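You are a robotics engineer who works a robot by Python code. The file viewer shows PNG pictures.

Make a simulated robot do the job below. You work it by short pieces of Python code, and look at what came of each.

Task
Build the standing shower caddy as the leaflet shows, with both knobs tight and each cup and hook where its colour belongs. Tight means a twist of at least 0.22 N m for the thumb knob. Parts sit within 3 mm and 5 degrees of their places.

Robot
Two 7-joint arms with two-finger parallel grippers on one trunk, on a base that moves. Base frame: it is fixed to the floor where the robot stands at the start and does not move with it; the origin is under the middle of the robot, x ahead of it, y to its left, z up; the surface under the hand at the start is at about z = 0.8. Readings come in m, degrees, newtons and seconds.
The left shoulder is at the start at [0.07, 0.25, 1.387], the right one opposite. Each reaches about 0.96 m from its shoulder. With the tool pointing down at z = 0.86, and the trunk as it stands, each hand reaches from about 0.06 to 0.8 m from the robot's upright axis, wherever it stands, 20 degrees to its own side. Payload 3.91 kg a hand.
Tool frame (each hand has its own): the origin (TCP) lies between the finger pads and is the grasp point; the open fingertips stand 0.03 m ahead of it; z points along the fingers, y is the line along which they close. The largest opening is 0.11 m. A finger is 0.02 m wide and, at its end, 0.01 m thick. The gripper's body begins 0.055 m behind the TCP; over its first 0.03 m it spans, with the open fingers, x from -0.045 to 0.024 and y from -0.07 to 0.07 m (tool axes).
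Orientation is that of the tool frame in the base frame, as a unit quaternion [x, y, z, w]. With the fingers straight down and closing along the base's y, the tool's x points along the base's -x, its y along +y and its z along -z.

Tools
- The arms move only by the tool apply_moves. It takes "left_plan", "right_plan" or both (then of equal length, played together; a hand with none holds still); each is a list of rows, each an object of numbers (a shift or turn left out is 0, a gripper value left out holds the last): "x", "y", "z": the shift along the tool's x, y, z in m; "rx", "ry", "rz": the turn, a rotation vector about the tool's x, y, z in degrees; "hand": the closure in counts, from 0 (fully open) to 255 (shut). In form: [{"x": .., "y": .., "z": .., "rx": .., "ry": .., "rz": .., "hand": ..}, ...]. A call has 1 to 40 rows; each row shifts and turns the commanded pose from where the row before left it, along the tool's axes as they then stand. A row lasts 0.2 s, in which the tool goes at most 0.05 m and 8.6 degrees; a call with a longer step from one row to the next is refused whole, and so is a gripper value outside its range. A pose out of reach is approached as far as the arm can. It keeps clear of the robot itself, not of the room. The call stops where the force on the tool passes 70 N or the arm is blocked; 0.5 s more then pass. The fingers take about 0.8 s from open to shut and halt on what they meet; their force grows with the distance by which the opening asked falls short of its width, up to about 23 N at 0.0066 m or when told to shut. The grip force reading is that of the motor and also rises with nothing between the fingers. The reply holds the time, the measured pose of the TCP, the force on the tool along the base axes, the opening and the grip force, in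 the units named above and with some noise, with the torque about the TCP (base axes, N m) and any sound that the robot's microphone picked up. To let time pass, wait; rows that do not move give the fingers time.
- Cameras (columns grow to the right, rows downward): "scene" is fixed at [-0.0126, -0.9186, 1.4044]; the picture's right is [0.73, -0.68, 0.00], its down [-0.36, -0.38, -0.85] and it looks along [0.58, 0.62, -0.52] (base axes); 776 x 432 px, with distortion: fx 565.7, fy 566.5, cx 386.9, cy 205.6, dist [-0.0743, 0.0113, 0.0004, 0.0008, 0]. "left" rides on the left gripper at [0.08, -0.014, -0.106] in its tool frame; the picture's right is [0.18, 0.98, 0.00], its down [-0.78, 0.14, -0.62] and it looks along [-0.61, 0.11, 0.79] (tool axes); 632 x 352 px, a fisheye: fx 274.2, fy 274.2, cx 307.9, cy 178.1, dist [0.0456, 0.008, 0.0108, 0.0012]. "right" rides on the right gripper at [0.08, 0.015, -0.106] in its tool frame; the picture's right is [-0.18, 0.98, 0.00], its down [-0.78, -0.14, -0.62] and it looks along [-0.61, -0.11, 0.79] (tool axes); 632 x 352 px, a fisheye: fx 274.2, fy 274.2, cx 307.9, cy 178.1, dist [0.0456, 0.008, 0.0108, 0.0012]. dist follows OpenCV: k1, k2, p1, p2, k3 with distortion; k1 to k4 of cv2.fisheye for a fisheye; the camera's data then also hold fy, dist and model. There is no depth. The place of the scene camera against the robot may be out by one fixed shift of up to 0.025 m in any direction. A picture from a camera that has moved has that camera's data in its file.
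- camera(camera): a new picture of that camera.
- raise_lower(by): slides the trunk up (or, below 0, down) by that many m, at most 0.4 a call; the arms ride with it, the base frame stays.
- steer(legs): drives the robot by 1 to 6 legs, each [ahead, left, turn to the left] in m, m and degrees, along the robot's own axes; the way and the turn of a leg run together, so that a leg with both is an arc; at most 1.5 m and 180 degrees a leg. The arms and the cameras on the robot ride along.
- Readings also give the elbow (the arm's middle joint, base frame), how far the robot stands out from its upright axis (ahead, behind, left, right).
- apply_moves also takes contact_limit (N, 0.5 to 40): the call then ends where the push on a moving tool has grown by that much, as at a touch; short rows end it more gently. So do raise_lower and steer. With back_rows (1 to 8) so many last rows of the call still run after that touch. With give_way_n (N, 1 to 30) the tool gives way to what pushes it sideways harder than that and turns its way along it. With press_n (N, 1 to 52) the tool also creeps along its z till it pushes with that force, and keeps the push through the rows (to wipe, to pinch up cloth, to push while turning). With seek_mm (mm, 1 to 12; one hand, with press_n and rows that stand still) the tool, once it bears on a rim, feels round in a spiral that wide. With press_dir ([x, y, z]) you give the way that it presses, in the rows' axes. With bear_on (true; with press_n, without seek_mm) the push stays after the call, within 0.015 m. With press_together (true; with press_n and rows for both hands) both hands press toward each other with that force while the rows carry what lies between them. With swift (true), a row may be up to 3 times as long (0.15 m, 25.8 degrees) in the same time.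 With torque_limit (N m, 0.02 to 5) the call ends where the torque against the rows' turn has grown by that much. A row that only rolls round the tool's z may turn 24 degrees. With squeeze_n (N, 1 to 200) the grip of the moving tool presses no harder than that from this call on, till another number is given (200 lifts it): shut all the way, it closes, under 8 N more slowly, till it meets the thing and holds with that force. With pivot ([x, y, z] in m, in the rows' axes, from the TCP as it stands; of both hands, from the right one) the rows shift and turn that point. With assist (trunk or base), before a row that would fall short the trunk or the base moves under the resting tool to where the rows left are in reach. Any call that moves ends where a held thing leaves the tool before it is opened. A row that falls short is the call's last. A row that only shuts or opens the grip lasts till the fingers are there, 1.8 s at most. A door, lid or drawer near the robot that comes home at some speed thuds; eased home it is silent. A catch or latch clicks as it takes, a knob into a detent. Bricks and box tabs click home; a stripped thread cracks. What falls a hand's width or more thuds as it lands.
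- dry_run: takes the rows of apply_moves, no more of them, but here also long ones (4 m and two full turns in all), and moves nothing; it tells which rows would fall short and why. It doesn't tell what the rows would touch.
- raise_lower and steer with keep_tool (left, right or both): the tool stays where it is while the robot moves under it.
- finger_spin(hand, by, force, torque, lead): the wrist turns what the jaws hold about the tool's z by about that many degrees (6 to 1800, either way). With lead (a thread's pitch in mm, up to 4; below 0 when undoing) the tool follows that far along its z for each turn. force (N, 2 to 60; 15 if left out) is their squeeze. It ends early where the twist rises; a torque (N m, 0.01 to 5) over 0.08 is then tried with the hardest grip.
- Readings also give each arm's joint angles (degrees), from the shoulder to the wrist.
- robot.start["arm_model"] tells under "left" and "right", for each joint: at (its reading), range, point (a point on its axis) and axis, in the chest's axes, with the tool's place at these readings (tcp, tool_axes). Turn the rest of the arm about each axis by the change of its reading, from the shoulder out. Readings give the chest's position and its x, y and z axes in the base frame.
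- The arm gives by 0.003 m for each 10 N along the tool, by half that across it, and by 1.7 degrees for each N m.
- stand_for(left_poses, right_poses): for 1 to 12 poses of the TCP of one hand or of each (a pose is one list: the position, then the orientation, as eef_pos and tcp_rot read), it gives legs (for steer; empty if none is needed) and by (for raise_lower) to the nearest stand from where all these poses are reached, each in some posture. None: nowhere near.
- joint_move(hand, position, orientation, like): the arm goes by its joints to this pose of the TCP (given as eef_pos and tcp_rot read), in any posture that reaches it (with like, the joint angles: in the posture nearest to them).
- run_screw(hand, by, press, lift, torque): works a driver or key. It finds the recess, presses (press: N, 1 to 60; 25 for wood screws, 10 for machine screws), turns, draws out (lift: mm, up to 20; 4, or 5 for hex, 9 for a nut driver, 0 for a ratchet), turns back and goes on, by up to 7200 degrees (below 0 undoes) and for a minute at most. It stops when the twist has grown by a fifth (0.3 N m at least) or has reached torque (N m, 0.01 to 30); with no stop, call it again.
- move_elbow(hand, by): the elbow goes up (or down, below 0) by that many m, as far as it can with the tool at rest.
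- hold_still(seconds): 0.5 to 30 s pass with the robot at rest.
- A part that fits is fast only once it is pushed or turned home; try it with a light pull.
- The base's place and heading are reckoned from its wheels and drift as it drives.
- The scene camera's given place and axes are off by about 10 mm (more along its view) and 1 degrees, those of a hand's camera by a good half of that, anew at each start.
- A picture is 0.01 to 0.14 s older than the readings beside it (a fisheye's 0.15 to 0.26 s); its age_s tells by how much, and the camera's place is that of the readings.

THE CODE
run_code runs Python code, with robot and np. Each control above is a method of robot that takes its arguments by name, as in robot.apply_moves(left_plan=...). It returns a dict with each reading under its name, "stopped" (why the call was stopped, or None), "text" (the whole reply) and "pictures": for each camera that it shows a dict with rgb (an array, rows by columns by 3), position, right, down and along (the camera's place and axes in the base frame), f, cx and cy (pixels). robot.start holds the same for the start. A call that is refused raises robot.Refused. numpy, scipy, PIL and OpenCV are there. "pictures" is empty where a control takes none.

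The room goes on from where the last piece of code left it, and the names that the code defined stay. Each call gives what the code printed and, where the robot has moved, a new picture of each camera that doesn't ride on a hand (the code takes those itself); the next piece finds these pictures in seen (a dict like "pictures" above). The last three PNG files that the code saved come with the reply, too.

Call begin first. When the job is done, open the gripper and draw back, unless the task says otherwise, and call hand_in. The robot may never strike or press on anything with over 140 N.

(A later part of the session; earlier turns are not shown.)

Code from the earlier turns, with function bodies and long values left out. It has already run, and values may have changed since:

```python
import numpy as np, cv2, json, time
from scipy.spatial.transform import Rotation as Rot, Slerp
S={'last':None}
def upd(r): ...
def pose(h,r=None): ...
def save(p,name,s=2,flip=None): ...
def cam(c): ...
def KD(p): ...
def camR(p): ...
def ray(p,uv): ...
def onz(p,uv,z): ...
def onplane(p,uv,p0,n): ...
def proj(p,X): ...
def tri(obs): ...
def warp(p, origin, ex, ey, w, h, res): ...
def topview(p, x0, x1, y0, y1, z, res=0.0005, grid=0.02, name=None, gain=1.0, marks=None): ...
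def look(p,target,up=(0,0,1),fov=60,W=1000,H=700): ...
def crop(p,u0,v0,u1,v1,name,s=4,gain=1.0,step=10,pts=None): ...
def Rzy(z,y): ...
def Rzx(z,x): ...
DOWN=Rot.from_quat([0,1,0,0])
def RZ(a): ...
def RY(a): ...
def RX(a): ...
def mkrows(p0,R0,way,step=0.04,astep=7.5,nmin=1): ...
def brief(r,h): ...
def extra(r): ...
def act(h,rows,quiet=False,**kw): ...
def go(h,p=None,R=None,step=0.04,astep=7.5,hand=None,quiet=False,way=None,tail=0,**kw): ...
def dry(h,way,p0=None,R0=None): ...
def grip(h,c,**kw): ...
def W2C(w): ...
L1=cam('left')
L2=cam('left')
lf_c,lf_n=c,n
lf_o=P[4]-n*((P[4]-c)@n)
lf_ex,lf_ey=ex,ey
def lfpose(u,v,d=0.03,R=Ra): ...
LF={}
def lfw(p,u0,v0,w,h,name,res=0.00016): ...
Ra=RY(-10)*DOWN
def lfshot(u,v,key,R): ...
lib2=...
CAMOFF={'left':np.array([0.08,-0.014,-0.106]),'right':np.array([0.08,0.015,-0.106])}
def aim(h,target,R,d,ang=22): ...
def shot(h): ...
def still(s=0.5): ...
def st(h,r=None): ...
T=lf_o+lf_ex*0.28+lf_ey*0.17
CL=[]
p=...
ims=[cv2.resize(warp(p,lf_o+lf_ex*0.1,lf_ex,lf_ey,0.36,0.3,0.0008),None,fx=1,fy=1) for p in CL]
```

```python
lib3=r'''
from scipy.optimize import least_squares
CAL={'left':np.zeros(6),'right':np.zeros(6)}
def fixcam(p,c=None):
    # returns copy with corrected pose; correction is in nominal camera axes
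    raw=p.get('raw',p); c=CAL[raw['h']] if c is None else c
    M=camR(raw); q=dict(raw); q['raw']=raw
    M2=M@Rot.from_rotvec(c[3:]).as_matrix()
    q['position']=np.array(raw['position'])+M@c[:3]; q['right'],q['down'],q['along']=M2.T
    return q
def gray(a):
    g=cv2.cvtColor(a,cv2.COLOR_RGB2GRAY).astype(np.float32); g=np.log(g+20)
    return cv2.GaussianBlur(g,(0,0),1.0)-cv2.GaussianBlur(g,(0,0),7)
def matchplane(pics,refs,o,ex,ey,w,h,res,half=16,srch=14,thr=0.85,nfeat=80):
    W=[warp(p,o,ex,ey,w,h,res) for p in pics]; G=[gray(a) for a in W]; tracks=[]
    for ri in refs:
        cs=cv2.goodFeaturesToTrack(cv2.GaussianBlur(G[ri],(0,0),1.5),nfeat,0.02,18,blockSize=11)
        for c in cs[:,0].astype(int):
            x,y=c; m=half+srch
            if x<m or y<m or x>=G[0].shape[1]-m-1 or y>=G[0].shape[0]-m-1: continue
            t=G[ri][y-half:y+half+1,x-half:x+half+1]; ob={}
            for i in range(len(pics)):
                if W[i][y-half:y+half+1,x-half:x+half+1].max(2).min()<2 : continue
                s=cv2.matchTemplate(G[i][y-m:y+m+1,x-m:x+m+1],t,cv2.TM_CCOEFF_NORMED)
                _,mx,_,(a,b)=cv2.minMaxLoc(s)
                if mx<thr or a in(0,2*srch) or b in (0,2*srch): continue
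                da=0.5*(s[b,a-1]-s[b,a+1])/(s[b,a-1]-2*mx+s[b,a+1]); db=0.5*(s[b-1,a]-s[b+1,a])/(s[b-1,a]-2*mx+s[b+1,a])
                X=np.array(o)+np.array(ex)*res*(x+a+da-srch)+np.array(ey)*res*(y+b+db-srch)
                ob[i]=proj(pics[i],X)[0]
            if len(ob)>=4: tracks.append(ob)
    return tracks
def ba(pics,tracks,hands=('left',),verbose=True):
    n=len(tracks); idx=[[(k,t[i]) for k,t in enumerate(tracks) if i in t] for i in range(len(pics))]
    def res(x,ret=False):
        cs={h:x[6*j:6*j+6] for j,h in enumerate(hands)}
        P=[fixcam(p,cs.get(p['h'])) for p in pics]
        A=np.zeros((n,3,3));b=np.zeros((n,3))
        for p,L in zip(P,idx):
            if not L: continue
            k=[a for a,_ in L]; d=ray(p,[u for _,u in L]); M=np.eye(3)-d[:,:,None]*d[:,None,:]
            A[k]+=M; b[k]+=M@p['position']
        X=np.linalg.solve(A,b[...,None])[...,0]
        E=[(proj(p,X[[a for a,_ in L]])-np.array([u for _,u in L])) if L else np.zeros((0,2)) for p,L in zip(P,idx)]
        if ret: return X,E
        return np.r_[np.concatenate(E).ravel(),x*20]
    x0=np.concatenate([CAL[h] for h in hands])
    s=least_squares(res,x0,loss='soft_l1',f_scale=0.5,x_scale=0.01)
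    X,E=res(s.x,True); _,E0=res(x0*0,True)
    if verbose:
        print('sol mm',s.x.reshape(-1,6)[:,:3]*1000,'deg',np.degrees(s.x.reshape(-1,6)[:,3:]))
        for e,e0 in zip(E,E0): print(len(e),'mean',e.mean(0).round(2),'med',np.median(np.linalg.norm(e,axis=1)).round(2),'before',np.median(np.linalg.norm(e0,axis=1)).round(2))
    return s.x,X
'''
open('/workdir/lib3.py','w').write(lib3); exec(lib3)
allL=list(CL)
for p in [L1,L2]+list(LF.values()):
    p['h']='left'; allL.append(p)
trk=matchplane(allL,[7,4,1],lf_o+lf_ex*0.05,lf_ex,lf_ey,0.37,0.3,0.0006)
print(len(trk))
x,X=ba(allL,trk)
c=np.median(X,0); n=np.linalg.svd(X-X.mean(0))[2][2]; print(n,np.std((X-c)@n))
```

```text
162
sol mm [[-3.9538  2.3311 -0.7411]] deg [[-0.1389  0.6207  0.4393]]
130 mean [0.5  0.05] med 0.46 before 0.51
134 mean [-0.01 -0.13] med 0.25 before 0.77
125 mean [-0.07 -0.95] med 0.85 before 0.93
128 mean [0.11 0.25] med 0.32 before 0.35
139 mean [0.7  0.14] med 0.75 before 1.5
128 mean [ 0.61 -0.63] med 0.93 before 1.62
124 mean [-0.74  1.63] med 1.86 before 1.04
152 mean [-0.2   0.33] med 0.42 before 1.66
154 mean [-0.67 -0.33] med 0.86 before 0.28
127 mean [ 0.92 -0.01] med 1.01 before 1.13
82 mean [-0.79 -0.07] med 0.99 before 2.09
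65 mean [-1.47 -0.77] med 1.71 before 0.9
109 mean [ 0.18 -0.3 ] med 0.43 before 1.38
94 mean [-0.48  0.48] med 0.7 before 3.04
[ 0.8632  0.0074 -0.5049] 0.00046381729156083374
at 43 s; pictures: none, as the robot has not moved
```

```python
t0=time.time()
ps=[cam('left') for i in range(5)]
for p in ps: print(p['position'],p['right'],p['along'])
for i in range(4):
    r=still(0.5); print(r['t'],r['left_eef_pos'],r['left_tcp_rot'],r['left_joint angles'],r['chest position'],r['chest axes'][2],r['robot x, y, heading'])
    p=cam('left'); print('   ',p['position'],p['right'],p['along']); ps.append(p)
g=[cv2.cvtColor(p['rgb'],cv2.COLOR_RGB2GRAY).astype(np.float32)[0:110,220:400] for p in ps]
for a in g[1:]: print(cv2.phaseCorrelate(g[0],a)[0])
print(robot.camera(camera='left').keys(), time.time()-t0)
```

```text
[0.5836 0.1886 1.1813] [-0.1805  0.9834 -0.0193] [ 0.6736  0.1094 -0.7309]
[0.5836 0.1886 1.1813] [-0.1805  0.9834 -0.0193] [ 0.6736  0.1094 -0.7309]
[0.5836 0.1886 1.1813] [-0.1805  0.9834 -0.0193] [ 0.6736  0.1094 -0.7309]
[0.5836 0.1886 1.1813] [-0.1805  0.9834 -0.0193] [ 0.6736  0.1094 -0.7309]
[0.5836 0.1886 1.1813] [-0.1805  0.9834 -0.0193] [ 0.6736  0.1094 -0.7309]
43.5 [0.6735, 0.2036, 1.084] [-0.002, 0.999, -0.002, 0.046] [42.7, 39.8, -18.9, 74.7, 44.3, -103.4, 4.6] [0.0041, -0.2824, 1.386] [0.0038, 0.0002, 1.0] [-0.0022, -0.2837, -0.4]
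    [0.5834 0.1888 1.1812] [-0.1808  0.9834 -0.0192] [ 0.6737  0.1096 -0.7308]
44.0 [0.6734, 0.2036, 1.084] [-0.002, 0.999, -0.002, 0.046] [42.7, 39.8, -18.9, 74.7, 44.4, -103.4, 4.6] [0.004, -0.2824, 1.386] [0.0037, 0.0002, 1.0] [-0.0022, -0.2837, -0.4]
    [0.5834 0.1888 1.1813] [-0.1808  0.9834 -0.0193] [ 0.6738  0.1097 -0.7307]
44.5 [0.6734, 0.2036, 1.0841] [-0.002, 0.999, -0.002, 0.046] [42.7, 39.8, -18.9, 74.7, 44.4, -103.4, 4.6] [0.004, -0.2824, 1.386] [0.0037, 0.0002, 1.0] [-0.0022, -0.2837, -0.4]
    [0.5834 0.1888 1.1813] [-0.1808  0.9834 -0.0192] [ 0.6738  0.1097 -0.7307]
45.0 [0.6734, 0.2036, 1.084] [-0.002, 0.999, -0.002, 0.046] [42.7, 39.8, -18.9, 74.7, 44.4, -103.4, 4.6] [0.004, -0.2824, 1.386] [0.0037, 0.0002, 1.0] [-0.0022, -0.2837, -0.4]
    [0.5834 0.1888 1.1813] [-0.1808  0.9834 -0.0193] [ 0.6738  0.1097 -0.7307]
(0.014566068777369878, -0.007649466206643751)
(-0.008673866196588165, -0.01719560781373275)
(-0.0052634179726425145, -0.004491551107612679)
(-0.002363146462599275, -0.020228315158036025)
(0.08892548988177396, -0.23969525278381099)
(0.011502811407964941, -0.21668447595133955)
(0.007325799688146617, -0.23904573865790724)
(0.02677431850810308, -0.22240315737040106)
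dict_keys(['stopped', 'text', 'taken', 'pictures']) 13.883877038955688
at 45 s; pictures: scene
```

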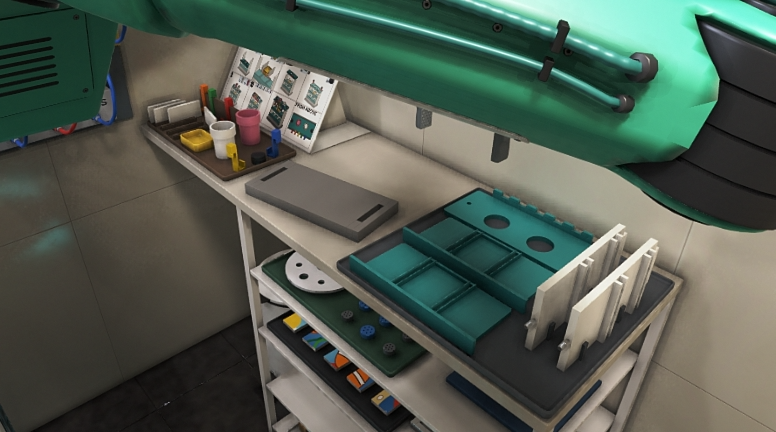

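```python
trk8=[{i:u for i,u in t.items() if i<8} for t in trk]; trk8=[t for t in trk8 if len(t)>=4]
x,X=ba(CL,trk8)
def ba2(pics,tracks,mode):
    n=len(tracks); idx=[[(k,t[i]) for k,t in enumerate(tracks) if i in t] for i in range(len(pics))]
    def res(x,ret=False):
        P=[]
        for i,p in enumerate(pics):
            q=fixcam(p,x[:6])
            if 'f' in mode: q['f']=q['fy']=p['f']*(1+x[6]); q['cx']=p['cx']+x[7]*100; q['cy']=p['cy']+x[8]*100; q['dist']=p['dist']+[x[9],0,0,0]
            if 'p' in mode: q['position']=q['position']+x[10+3*i:13+3*i]
            P.append(q)
        A=np.zeros((n,3,3));b=np.zeros((n,3))
        for p,L in zip(P,idx):
            k=[a for a,_ in L]; d=ray(p,[u for _,u in L]); M=np.eye(3)-d[:,:,None]*d[:,None,:]
            A[k]+=M; b[k]+=M@p['position']
        X=np.linalg.solve(A,b[...,None])[...,0]
        E=[(proj(p,X[[a for a,_ in L]])-np.array([u for _,u in L])) for p,L in zip(P,idx)]
        if ret: return X,E
        return np.r_[np.concatenate(E).ravel(),x[:10]*20,x[10:]*500]
    s=least_squares(res,np.zeros(10+3*len(pics)),loss='soft_l1',f_scale=0.5,x_scale=0.01)
    X,E=res(s.x,True)
    print(mode,s.x[:3]*1000,np.degrees(s.x[3:6]),s.x[6:10]); print((s.x[10:].reshape(-1,3)*1000).round(1).tolist())
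    print([np.median(np.linalg.norm(e,axis=1)).round(2) for e in E])
ba2(CL,trk8,'f'); ba2(CL,trk8,'p'); ba2(CL,trk8,'fp')
```

```text
sol mm [[ -4.1629  10.614  -21.6796]] deg [[ 0.274   1.0986 -0.14  ]]
128 mean [ 0.39 -0.08] med 0.43 before 0.43
122 mean [-0.2  -0.07] med 0.31 before 0.65
118 mean [-0.24 -0.95] med 1.02 before 0.62
126 mean [-0.04 -0.04] med 0.14 before 0.42
135 mean [0.38 0.01] med 0.4 before 1.19
126 mean [ 0.57 -0.6 ] med 0.88 before 1.42
123 mean [-0.58  1.01] med 1.32 before 1.13
145 mean [-0.45  0.45] med 0.71 before 1.83
f [-4.5723  5.0749 -2.5917] [4.6352 0.9343 0.1017] [-0.1059 -0.0205 -0.2728 -0.0257]
[[0.0, 0.0, 0.0], [0.0, 0.0, 0.0], [0.0, 0.0, 0.0], [0.0, 0.0, 0.0], [0.0, 0.0, 0.0], [0.0, 0.0, 0.0], [0.0, 0.0, 0.0], [0.0, 0.0, 0.0]]
[np.float64(0.48), np.float64(0.33), np.float64(0.84), np.float64(0.27), np.float64(0.22), np.float64(0.75), np.float64(1.1), np.float64(0.65)]
p [-4.5459  0.4833  2.361 ] [-0.2088  0.8314  0.1608] [ 0.  0. -0.  0.]
[[-0.6, 0.3, 0.5], [-0.1, -0.1, -0.3], [0.0, 0.8, -1.0], [0.3, 0.0, -0.1], [-0.4, 0.5, -0.3], [-0.4, -0.7, -0.6], [0.6, -0.4, 1.3], [0.5, -0.5, 0.7]]
[np.float64(0.06), np.float64(0.06), np.float64(0.08), np.float64(0.07), np.float64(0.09), np.float64(0.08), np.float64(0.1), np.float64(0.1)]
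fp [-4.5212  0.4755  2.6397] [-0.0792  0.8311  0.1631] [-0.0042 -0.0007 -0.0095 -0.0037]
[[-0.6, 0.4, 0.5], [-0.0, -0.1, -0.3], [0.0, 0.8, -1.1], [0.3, 0.0, -0.1], [-0.4, 0.5, -0.2], [-0.4, -0.7, -0.5], [0.6, -0.4, 1.3], [0.5, -0.4, 0.7]]
[np.float64(0.06), np.float64(0.06), np.float64(0.08), np.float64(0.07), np.float64(0.09), np.float64(0.08), np.float64(0.09), np.float64(0.09)]
at 45 s; pictures: none, as the robot has not moved
```

```python
lib4=r'''
def bap(pics,tracks,hands=('left',),wp=500,verbose=True):
    n=len(tracks); idx=[[(k,t[i]) for k,t in enumerate(tracks) if i in t] for i in range(len(pics))]; nh=6*len(hands)
    def build(x):
        cs={h:x[6*j:6*j+6] for j,h in enumerate(hands)}; P=[]
        for i,p in enumerate(pics):
            q=fixcam(p,cs.get(p['h'])); q['position']=q['position']+x[nh+3*i:nh+3*i+3]; P.append(q)
        return P
    def res(x,ret=False):
        P=build(x)
        A=np.zeros((n,3,3));b=np.zeros((n,3))
        for p,L in zip(P,idx):
            if not L: continue
            k=[a for a,_ in L]; d=ray(p,[u for _,u in L]); M=np.eye(3)-d[:,:,None]*d[:,None,:]
            A[k]+=M; b[k]+=M@p['position']
        X=np.linalg.solve(A,b[...,None])[...,0]
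        E=[(proj(p,X[[a for a,_ in L]])-np.array([u for _,u in L])) if L else np.zeros((0,2)) for p,L in zip(P,idx)]
        if ret: return X,E
        return np.r_[np.concatenate(E).ravel(),x[:nh]*40,x[nh:]*wp]
    x0=np.concatenate([CAL[h] for h in hands]+[np.zeros(3*len(pics))])
    s=least_squares(res,x0,loss='soft_l1',f_scale=0.4,x_scale=0.01)
    X,E=res(s.x,True)
    if verbose:
        if nh: print('sol mm',s.x[:nh].reshape(-1,6)[:,:3]*1000,'deg',np.degrees(s.x[:nh].reshape(-1,6)[:,3:]))
        print('offs',(s.x[nh:].reshape(-1,3)*1000).round(1).tolist())
        print([(len(e),float(np.median(np.linalg.norm(e,axis=1)).round(2))) for e in E if len(e)])
    return s.x,X,build(s.x)
def snap(h,wait=0.6):
    if wait: still(wait)
    return fixcam(shot(h))
'''
open('/workdir/lib4.py','w').write(lib4); exec(lib4)
x,X,P=bap(allL,trk,wp=200)
CAL['left']=x[:6].copy()
# check on the fingertips
p=fixcam(CL[0]); tp,tR=p['tp'],p['tR']; w=p['w']/2
pts=[[sx*0.01,sy*(w+o),0.03] for sx in(1,-1) for sy in (1,-1) for o in (0,0.01)]
crop(p,160,80,460,220,'a.png',5,1.5,pts=proj(p,tp+tR.apply(pts)))
TL=[]
for pp in [[0.60,0.16,1.05],[0.58,0.33,1.05]]:
    r=go('left',pp,RY(10)*DOWN if False else DOWN,quiet=True); st('left'); TL.append(snap('left'))
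save(TL[0],'b.png',2,flip=True);save(TL[1],'c.png',2,flip=True)
```

```text
sol mm [[-3.836   1.2238 -0.5701]] deg [[-0.2139  0.6944  0.1895]]
offs [[-0.7, 0.6, 0.6], [-0.1, 0.1, -0.3], [0.0, 0.9, -1.0], [0.1, 0.2, 0.1], [-0.6, 0.7, -0.1], [-0.7, -0.6, -0.4], [0.6, -0.2, 1.3], [0.3, -0.2, 1.2], [1.3, -0.5, -0.8], [-1.3, 0.8, 0.7], [1.0, -0.0, -0.5], [-0.6, -0.9, -0.6], [0.5, 0.1, -1.3], [0.3, -1.2, 1.3]]
[(130, 0.07), (134, 0.06), (125, 0.09), (128, 0.09), (139, 0.1), (128, 0.1), (124, 0.11), (152, 0.09), (154, 0.11), (127, 0.07), (82, 0.14), (65, 0.11), (109, 0.1), (94, 0.13)]
  elbow [0.2453, 0.2455, 1.1593] out [0.647, 0.29, 0.611, 0.648] q [33.6, 45.3, -23.7, 89.2, 52.0, -104.9, 16.2]
  elbow [0.2105, 0.293, 1.2028] out [0.623, 0.29, 0.686, 0.647] q [31.7, 55.6, -18.1, 74.0, 56.9, -97.9, -3.1]
at 50 s; pictures: scene, a.png, b.png, c.png
```

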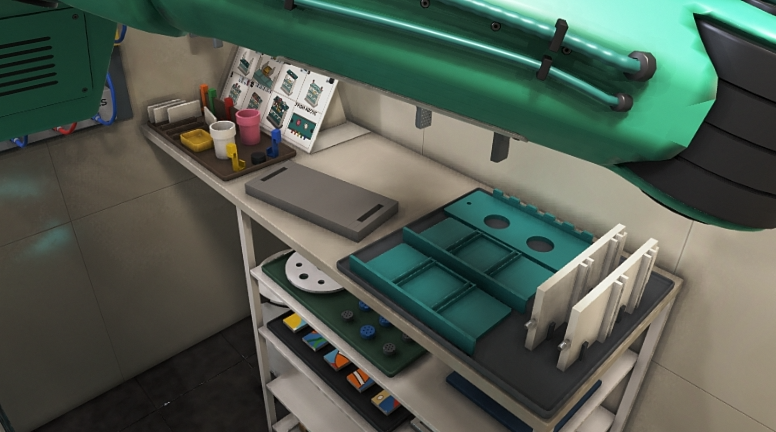

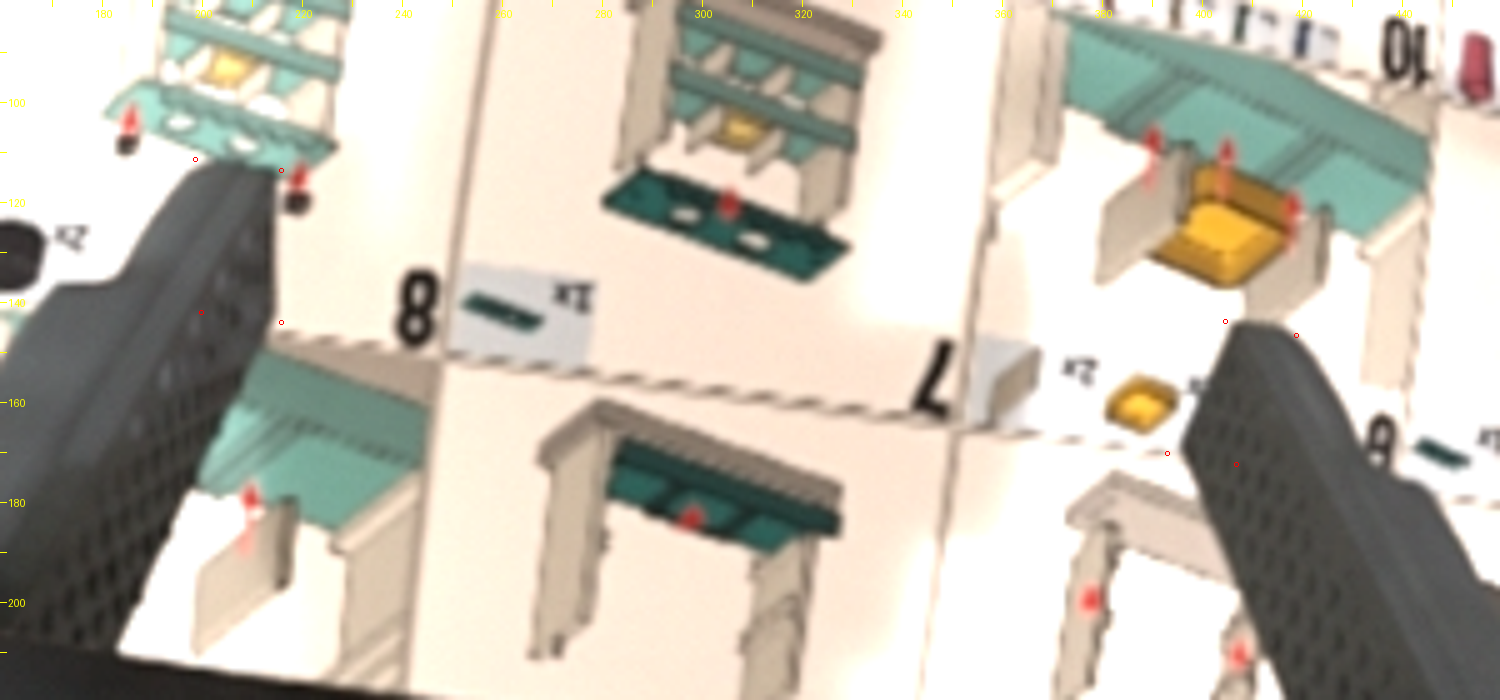

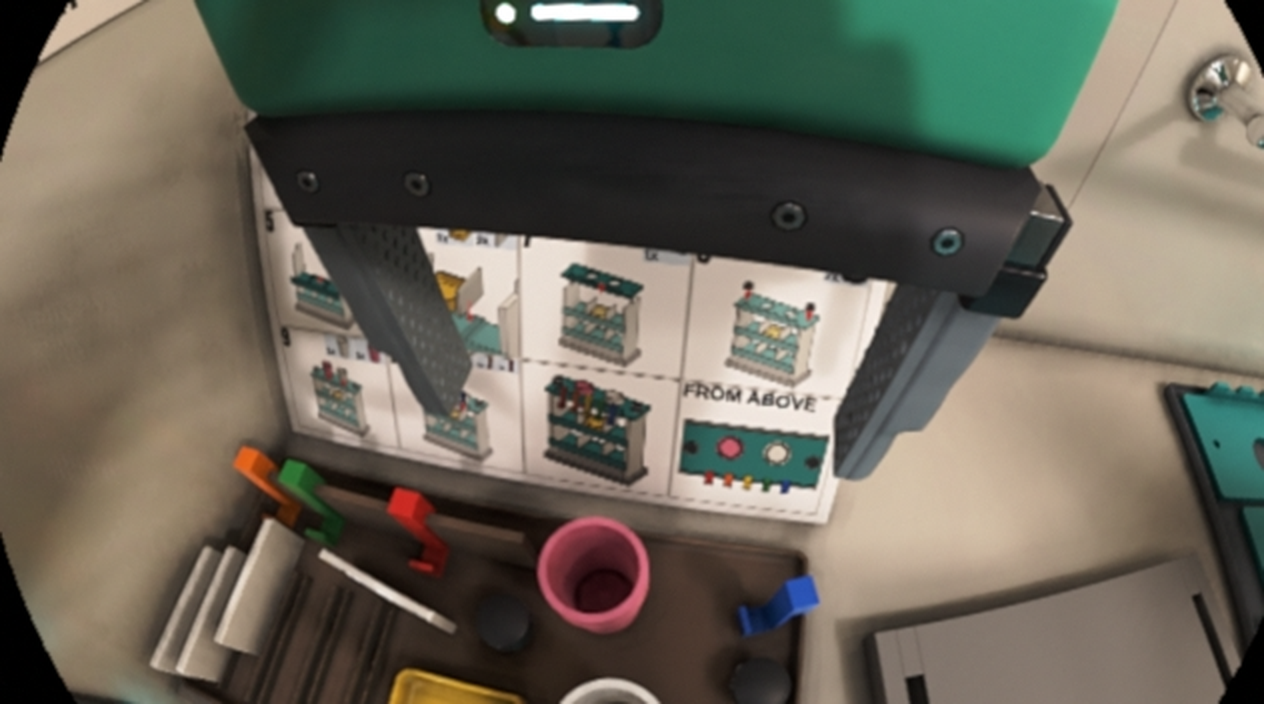

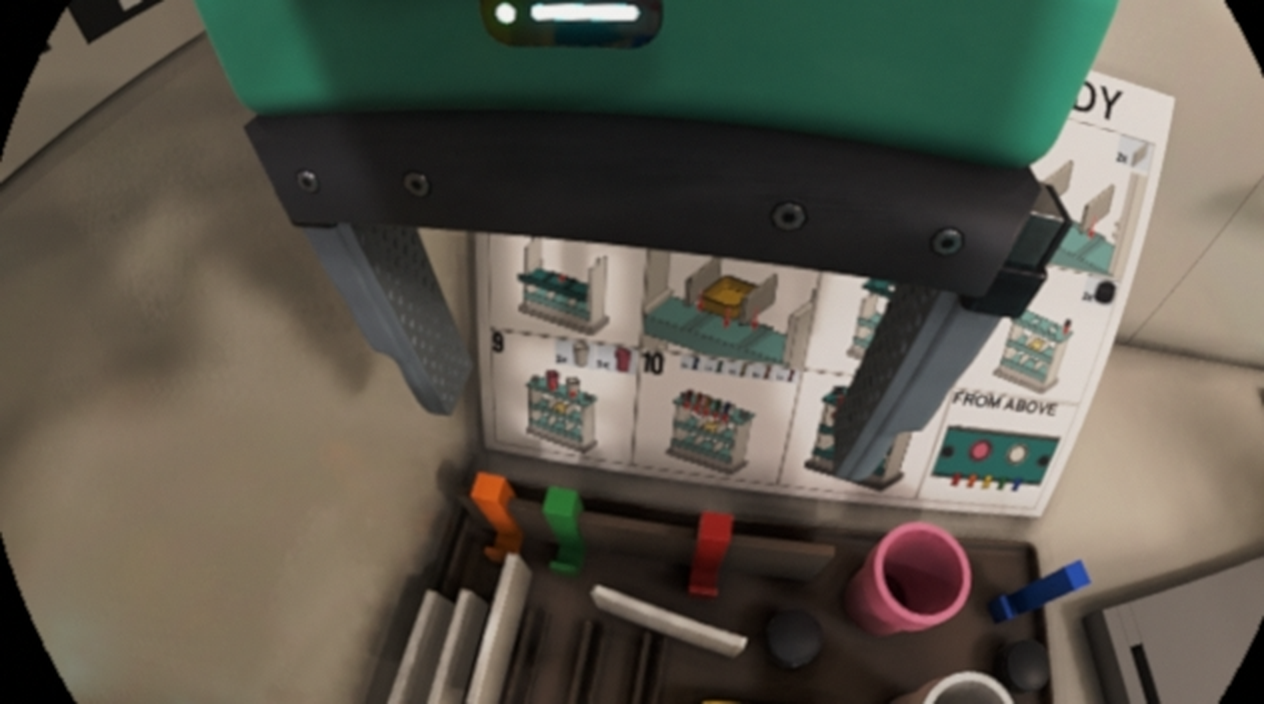

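```python
r=upd(robot.move_elbow(hand='left',by=-0.06)); st('left')
for pp,R in [([0.50,0.33,1.02],DOWN),([0.50,0.17,1.02],DOWN)]:
    r=go('left',pp,R,quiet=True); st('left'); TL.append(snap('left'))
save(TL[2],'b.png',2,flip=True);save(TL[3],'c.png',2,flip=True)
```

```text
elbow [0.2304, 0.2404, 1.1419] out [0.626, 0.29, 0.686, 0.647] q [29.1, 43.0, 2.0, 74.0, 37.5, -108.0, -12.6]
  elbow [0.1319, 0.2835, 1.1494] out [0.541, 0.29, 0.682, 0.647] q [9.7, 52.1, 4.5, 87.9, 51.1, -101.7, -4.3]
  elbow [0.1454, 0.2738, 1.1432] out [0.548, 0.29, 0.644, 0.647] q [13.0, 51.3, -12.1, 104.8, 54.0, -102.4, 19.3]
at 55 s; pictures: scene, b.png, c.png
```

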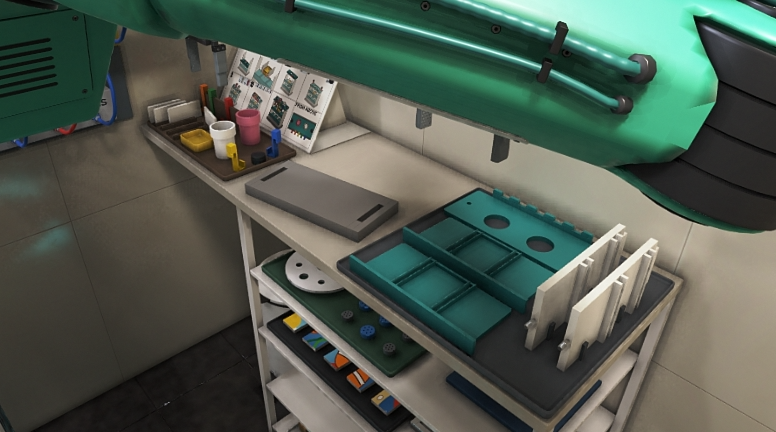

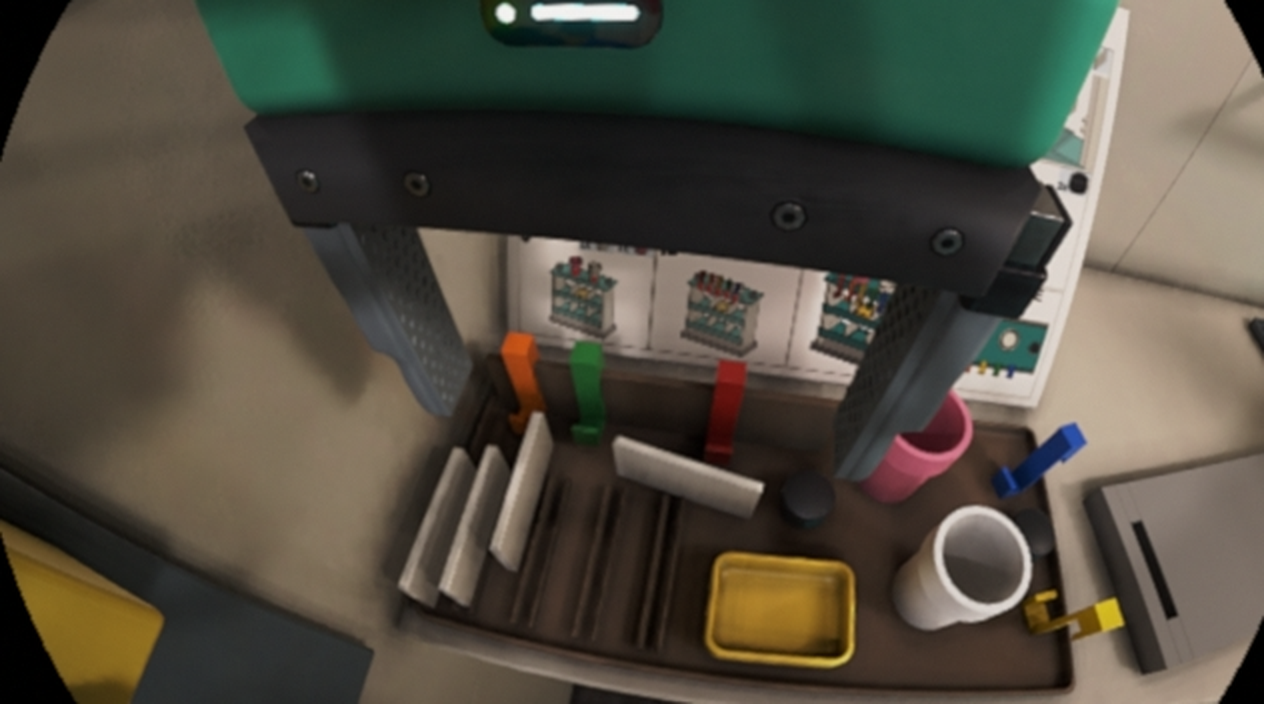

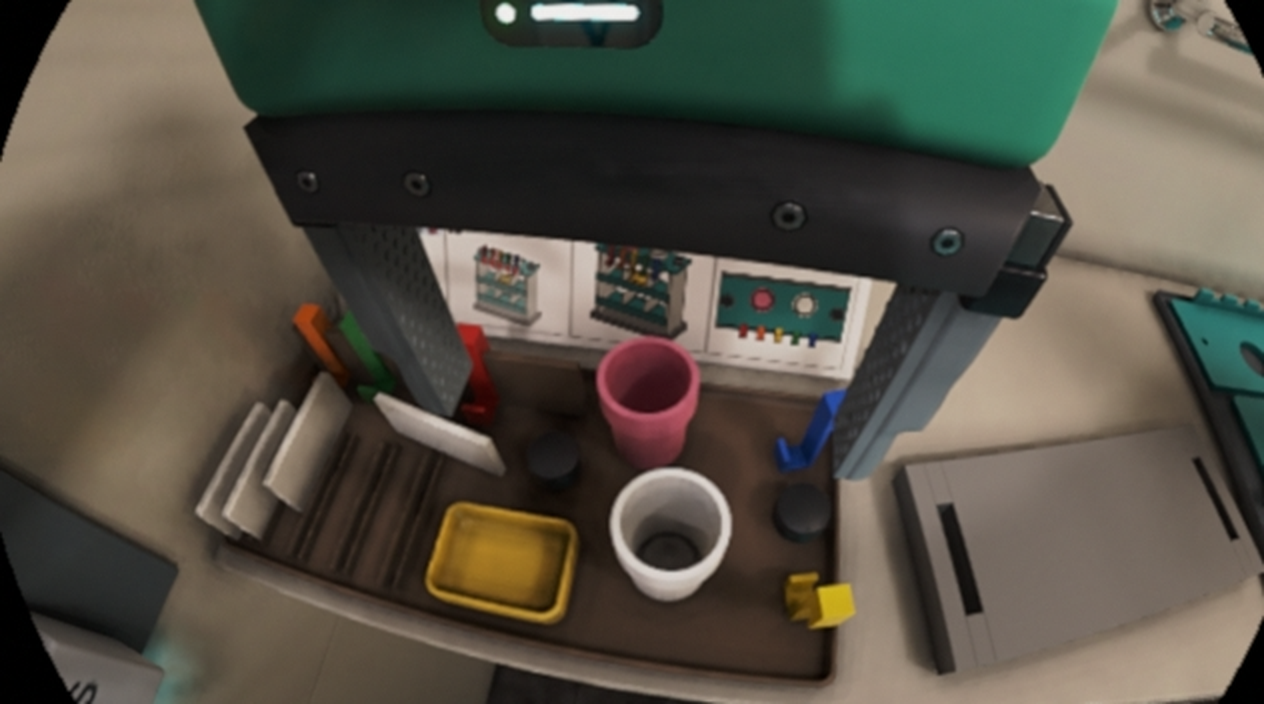

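```python
def fl(a): return np.array([631-(a[0]/2-.25),351-(a[1]/2-.25)])
pts={'D1f':((405,585),(199,510)),'D1b':((461,451),(260,405)),'D2f':((444,590),(228,516)),'D2b':((492,448),(285,403)),'D3f':((495,549),(268,482)),'D3b':((538,414),(325,375)),
'D4l':((617,440),(379,398)),'D4r':((761,487),(490,441)),'trayFR':((1070,687),(829,679)),'baseBL':((1100,488),(904,465)),'baseFL':((1165,668),(955,668)),'orange':((520,343),(309,316)),
'yellowtop':((1106,615),(837,606)),'white':((981,563),(671,522)),'knob1':((808,495),(553,454)),'pumpcorner':((162,619),None),'panelcorner':((373,651),(177,566)),'dish':((782,608),(503,562))}
for k,(a,b) in pts.items():
    if b is None: continue
    print(k,*tri([(TL[2],fl(a)),(TL[3],fl(b))]))
topview(TL[2],0.42,0.70,0.03,0.52,0.825,res=0.00035,grid=0.02,name='a.png',gain=1.6)
```

```text
D1f [0.4544 0.4497 0.8516] [0.7 0.6]
D1b [0.5374 0.4468 0.8514] [0. 0.]
D2f [0.4589 0.4303 0.8449] [0.8 0.6]
D2b [0.5455 0.4308 0.8468] [0. 0.]
D3f [0.4876 0.4087 0.8484] [1.  0.9]
D3b [0.5734 0.4101 0.8472] [0.1 0.1]
D4l [0.5651 0.359  0.8466] [0.4 0.3]
D4r [0.5505 0.2732 0.8462] [0.2 0.2]
trayFR [0.4528 0.0619 0.8134] [0.4 0.4]
baseBL [0.5858 0.0193 0.8245] [0.  0.1]
baseFL [ 0.4607 -0.008   0.8247] [0.4 0.4]
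orange [0.6012 0.4251 0.8771] [1.  0.9]
yellowtop [0.4829 0.076  0.869 ] [0.9 1. ]
white [0.5085 0.1597 0.8785] [1.4 1.5]
knob1 [0.5606 0.2405 0.8221] [0.3 0.3]
panelcorner [0.4161 0.4631 0.8348] [1.1 0.9]
dish [0.4884 0.2512 0.822 ] [0.6 0.6]
at 55 s; pictures: a.png
```

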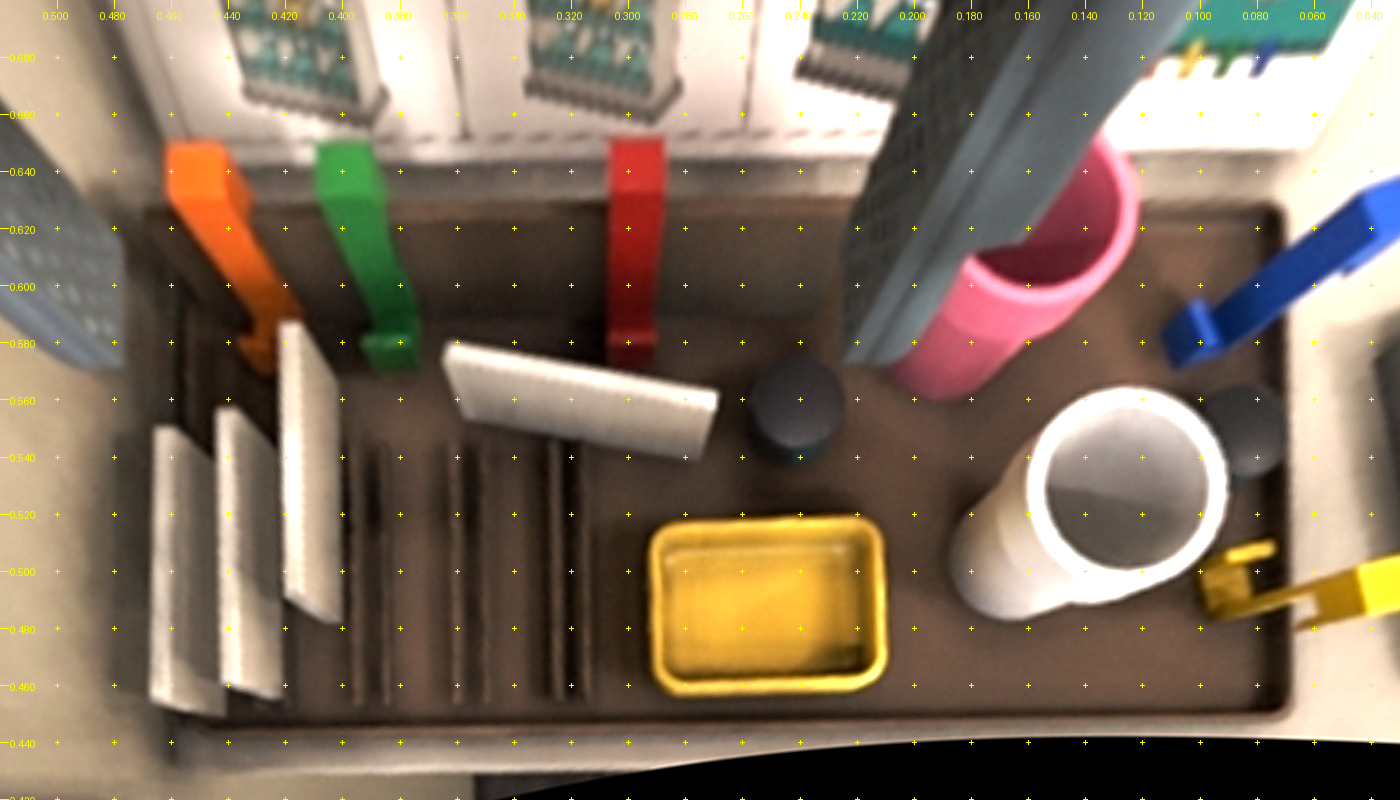

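```python
CR=[]
def rv(p,R):
    r=go('right',p,R,quiet=True,astep=8); st('right'); CR.append(snap('right')); return r
rv([0.56,-0.62,1.06],DOWN)
rv([0.58,-0.45,1.02],DOWN)
rv([0.50,-0.45,1.02],DOWN)
rv([0.52,-0.16,1.02],DOWN)
save(CR[0],'a.png',2,flip=True);save(CR[1],'b.png',2,flip=True);save(CR[3],'c.png',2,flip=True)
```

```text
elbow [0.2782, -0.8593, 1.2808] out [0.619, 0.29, 0.643, 0.656] q [62.0, 57.2, -72.9, 102.2, -105.8, 86.4, -136.8]
  elbow [0.3644, -0.7544, 1.2297] out [0.633, 0.29, 0.645, 0.549] q [61.5, 36.4, -77.2, 96.9, -113.6, 87.7, -122.1]
  elbow [0.3373, -0.7884, 1.2255] out [0.552, 0.29, 0.644, 0.575] q [58.4, 41.5, -78.3, 111.2, -115.0, 89.1, -112.6]
  elbow [0.4244, -0.5195, 1.2014] out [0.564, 0.29, 0.645, 0.31] q [62.2, 0.9, -81.8, 82.7, -118.9, 93.1, -101.1]
at 64 s; pictures: scene, a.png, b.png, c.png
```

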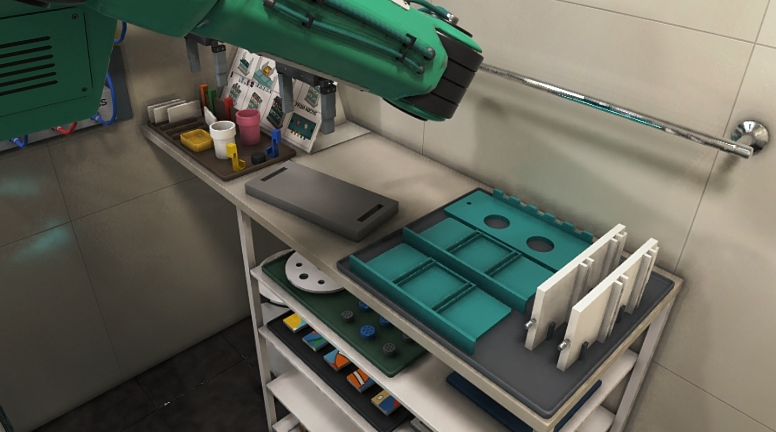

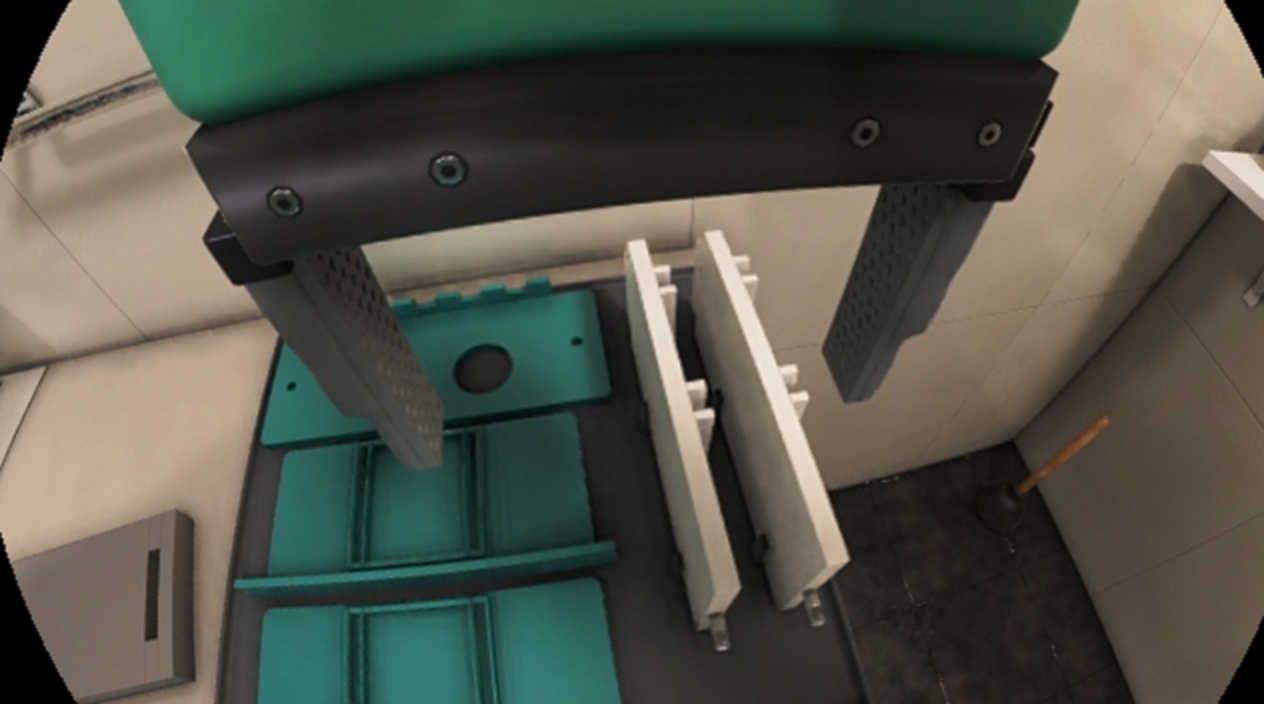

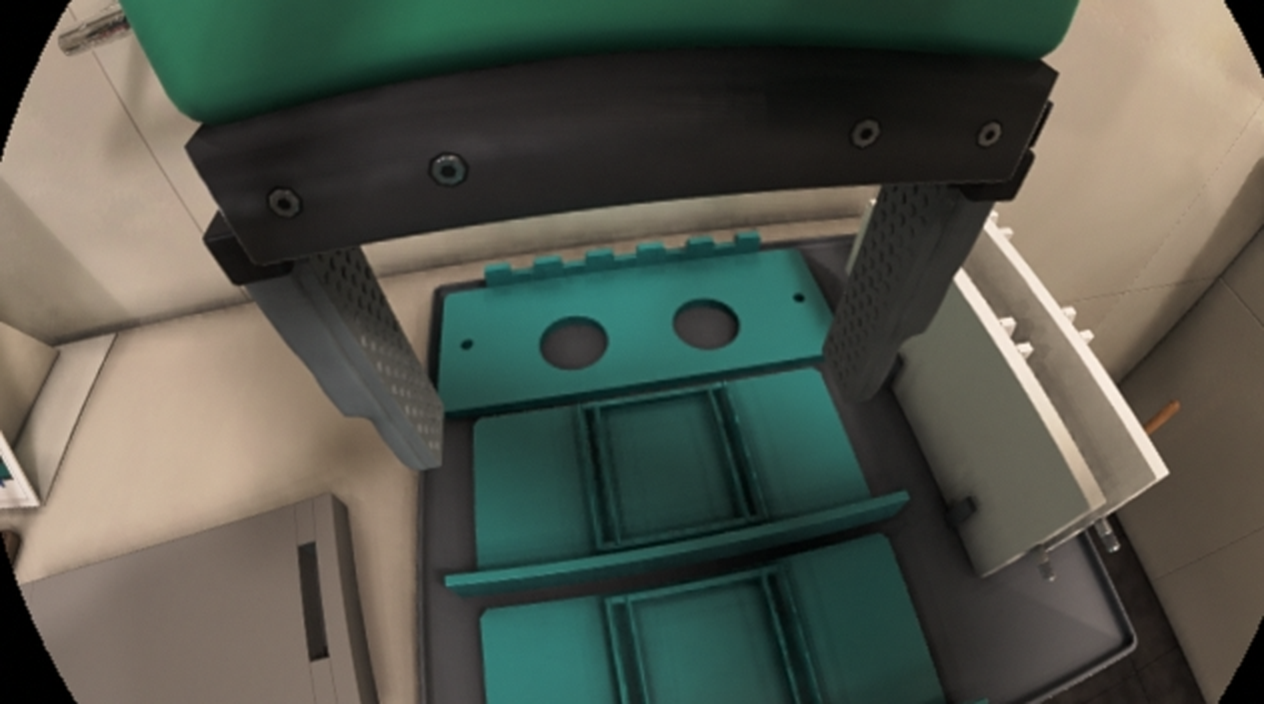

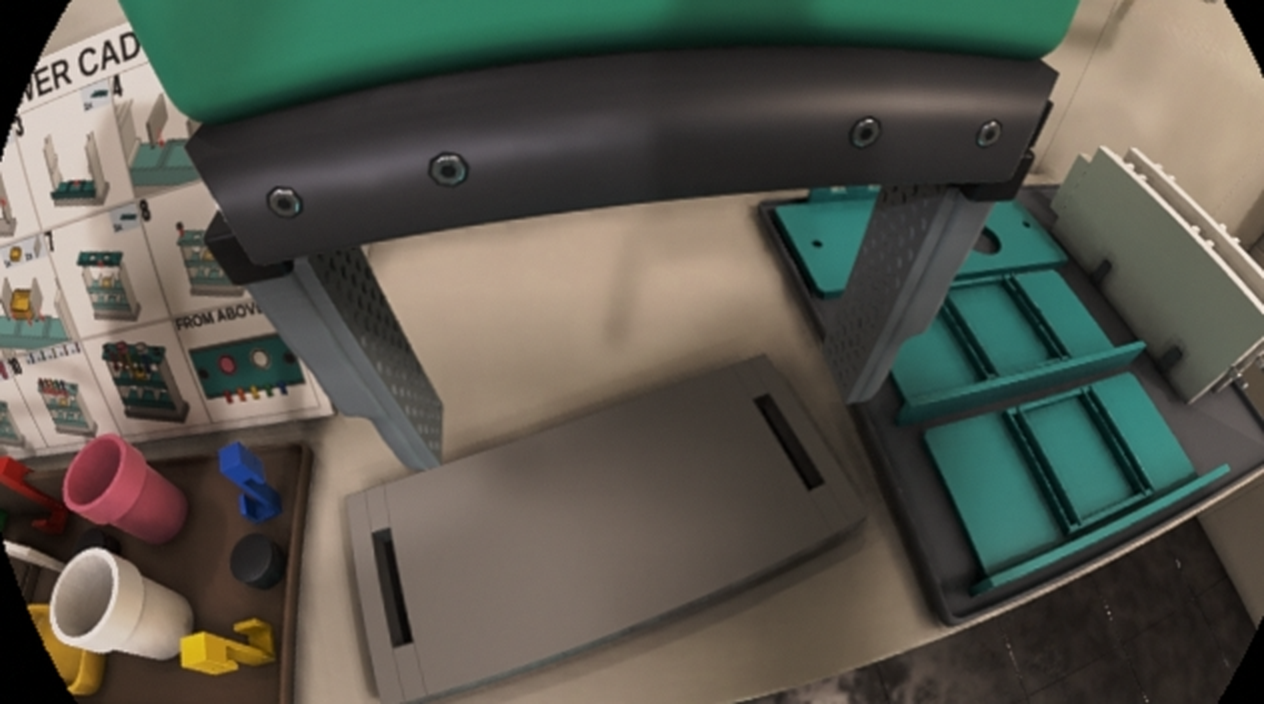

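```python
r=go('left',[0.52,0.33,1.06],DOWN,quiet=True); st('left')
T=lf_o+lf_ex*0.33+lf_ey*0.17
plan=[]
for (pitch,yaw,roll,d) in [(-30,35,0,0.28),(-30,35,45,0.28),(-30,35,90,0.28),(-40,45,20,0.3),(-30,35,-45,0.28),(-30,35,-80,0.28),(-15,20,0,0.3)]:
    R=RZ(yaw)*RY(pitch)*DOWN*RZ(roll); p=aim('right',T,R,d)
    pts=p+R.apply([[0,.065,.03],[0,-.065,.03],[0.11,0,-0.1],[-0.045,0.07,-0.055],[-0.045,-0.07,-0.055]])
    print(pitch,yaw,roll,p,'minz',pts[:,2].min().round(3),'leaf',((pts-lf_c)@lf_n).min().round(3),'ymax',pts[:,1].max().round(3))
    plan.append((p,R))
r=dry('right',plan)
```

```text
elbow [0.1517, 0.3145, 1.2017] out [0.565, 0.29, 0.687, 0.309] q [17.5, 60.2, -6.7, 86.1, 60.6, -99.7, -0.3]
-30 35 0 [0.6507 0.071  1.0356] minz 1.01 leaf 0.068 ymax 0.135
-30 35 45 [0.6357 0.0874 1.034 ] minz 0.985 leaf 0.106 ymax 0.156
-30 35 90 [0.6348 0.1086 1.0406] minz 0.982 leaf 0.092 ymax 0.17
-40 45 20 [0.6273 0.0401 1.0241] minz 0.987 leaf 0.081 ymax 0.109
-30 35 -45 [0.6709 0.0691 1.0446] minz 0.996 leaf 0.048 ymax 0.111
-30 35 -80 [0.6827 0.0787 1.0533] minz 0.995 leaf 0.052 ymax 0.127
-15 20 0 [0.6565 0.0997 1.0729] minz 1.044 leaf 0.098 ymax 0.175
right hand would fall short: row 1, 2, 3, 4, 5, 6, 7 (row 1: the arm would meet the robot's body; short by 0.061 m and 11.0 degrees; no clear posture reaches the last pose from here; it does with the base 0.141 m ahead and 0.141 to the left; with assist the robot looks for a place from which the rows are in reach)
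at 65 s; pictures: scene
```

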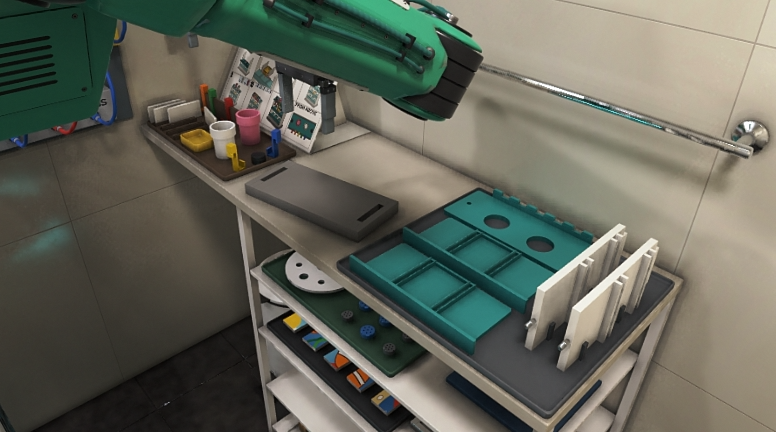

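```python
r=upd(robot.move_elbow(hand='left',by=-0.07)); st('left')
plan=[]
for (pitch,yaw,roll,d) in [(-40,55,0,0.36),(-40,55,45,0.36),(-40,55,90,0.36),(-50,55,20,0.33),(-40,55,-45,0.36),(-40,55,-80,0.36),(-30,50,0,0.38)]:
    R=RZ(yaw)*RY(pitch)*DOWN*RZ(roll); p=aim('right',T,R,d)
    pts=p+R.apply([[0,.065,.03],[0,-.065,.03],[0.11,0,-0.1],[-0.045,0.07,-0.055],[-0.045,-0.07,-0.055]])
    print(pitch,yaw,roll,p,'minz',pts[:,2].min().round(3),'leaf',((pts-lf_c)@lf_n).min().round(3),'ymax',pts[:,1].max().round(3))
    plan.append((p,R))
r=dry('right',plan)
```

```text
elbow [0.1756, 0.258, 1.1327] out [0.567, 0.29, 0.686, 0.31] q [17.8, 46.4, 9.0, 86.3, 43.0, -111.3, -9.7]
-40 55 0 [ 0.6268 -0.0232  1.0543] minz 1.031 leaf 0.088 ymax 0.03
-40 55 45 [0.5939 0.005  1.0578] minz 1.005 leaf 0.134 ymax 0.076
-40 55 90 [0.5871 0.0419 1.0799] minz 1.015 leaf 0.176 ymax 0.098
-50 55 20 [ 0.6171 -0.0096  1.0082] minz 0.972 leaf 0.074 ymax 0.056
-40 55 -45 [ 0.6667 -0.0262  1.0714] minz 1.019 leaf 0.072 ymax -0.008
-40 55 -80 [ 0.6874 -0.0094  1.0929] minz 1.029 leaf 0.088 ymax 0.04
-30 50 0 [ 0.6203 -0.0056  1.0972] minz 1.071 leaf 0.118 ymax 0.048
right hand would fall short: row 5, 6, 7 (row 5: joint 7 at its end (1 is at the shoulder); short by 0.014 m and 11.0 degrees; another posture of the arm reaches the last pose; with assist the robot looks for a place from which the rows are in reach)
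at 66 s; pictures: scene
```

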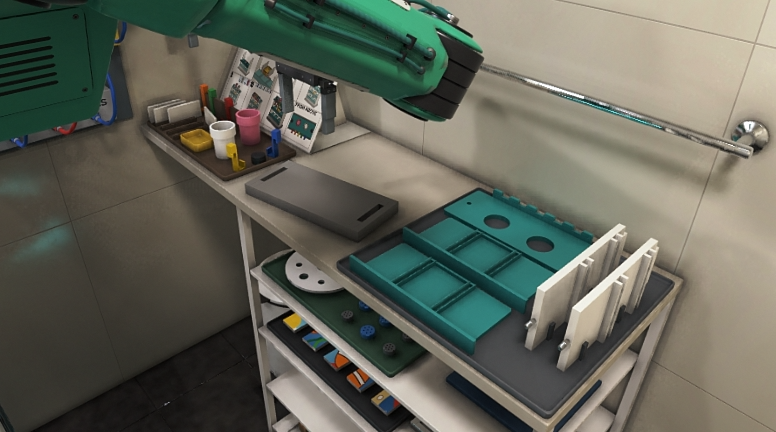

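```python
plan=[]
for (pitch,yaw,roll,d) in [(-40,55,0,0.36),(-40,55,45,0.36),(-40,55,90,0.36),(-40,55,135,0.36),(-50,55,70,0.33),(-50,55,20,0.33),(-30,50,10,0.38)]:
    R=RZ(yaw)*RY(pitch)*DOWN*RZ(roll); p=aim('right',T,R,d); plan.append((p,R))
r=dry('right',plan)
CR2=[]
if 'fall short' not in r['text'] or 'no row' in r['text'].lower():
  for p,R in plan:
    r=go('right',p,R,quiet=True,astep=8); st('right'); CR2.append(snap('right'))
    if r['stopped']: break
  ims=[warp(p,lf_o+lf_ex*0.1,lf_ex,lf_ey,0.36,0.3,0.0008) for p in CR2]; ims.append(ims[0]*0)
  save(np.vstack([np.hstack(ims[:4]),np.hstack(ims[4:])]),'a.png',1)
```

```text
every row is in reach
  elbow [0.4403, -0.4774, 1.239] out [0.694, 0.29, 0.686, 0.312] q [67.8, -5.5, -88.2, 69.1, -129.3, 48.5, -153.5]
  elbow [0.4069, -0.4508, 1.1857] out [0.628, 0.29, 0.686, 0.315] q [58.9, -9.0, -77.8, 71.1, -140.1, 57.0, -110.9]
  elbow [0.4043, -0.4144, 1.1967] out [0.635, 0.29, 0.686, 0.319] q [59.6, -14.7, -75.1, 66.5, -141.1, 59.5, -67.1]
  elbow [0.4081, -0.3825, 1.2292] out [0.682, 0.29, 0.686, 0.322] q [64.0, -19.2, -74.4, 57.6, -135.8, 57.1, -25.4]
  elbow [0.4261, -0.4563, 1.2239] out [0.618, 0.29, 0.686, 0.314] q [65.9, -8.3, -97.3, 68.7, -146.3, 36.1, -63.8]
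  elbow [0.4544, -0.4498, 1.3046] out [0.679, 0.29, 0.686, 0.315] q [79.1, -9.8, -117.0, 67.4, -142.8, 24.5, -94.3]
  elbow [0.4499, -0.4087, 1.402] out [0.667, 0.29, 0.686, 0.319] q [93.4, -15.6, -115.5, 65.4, -95.0, 41.5, -131.3]
at 83 s; pictures: scene, a.png
```

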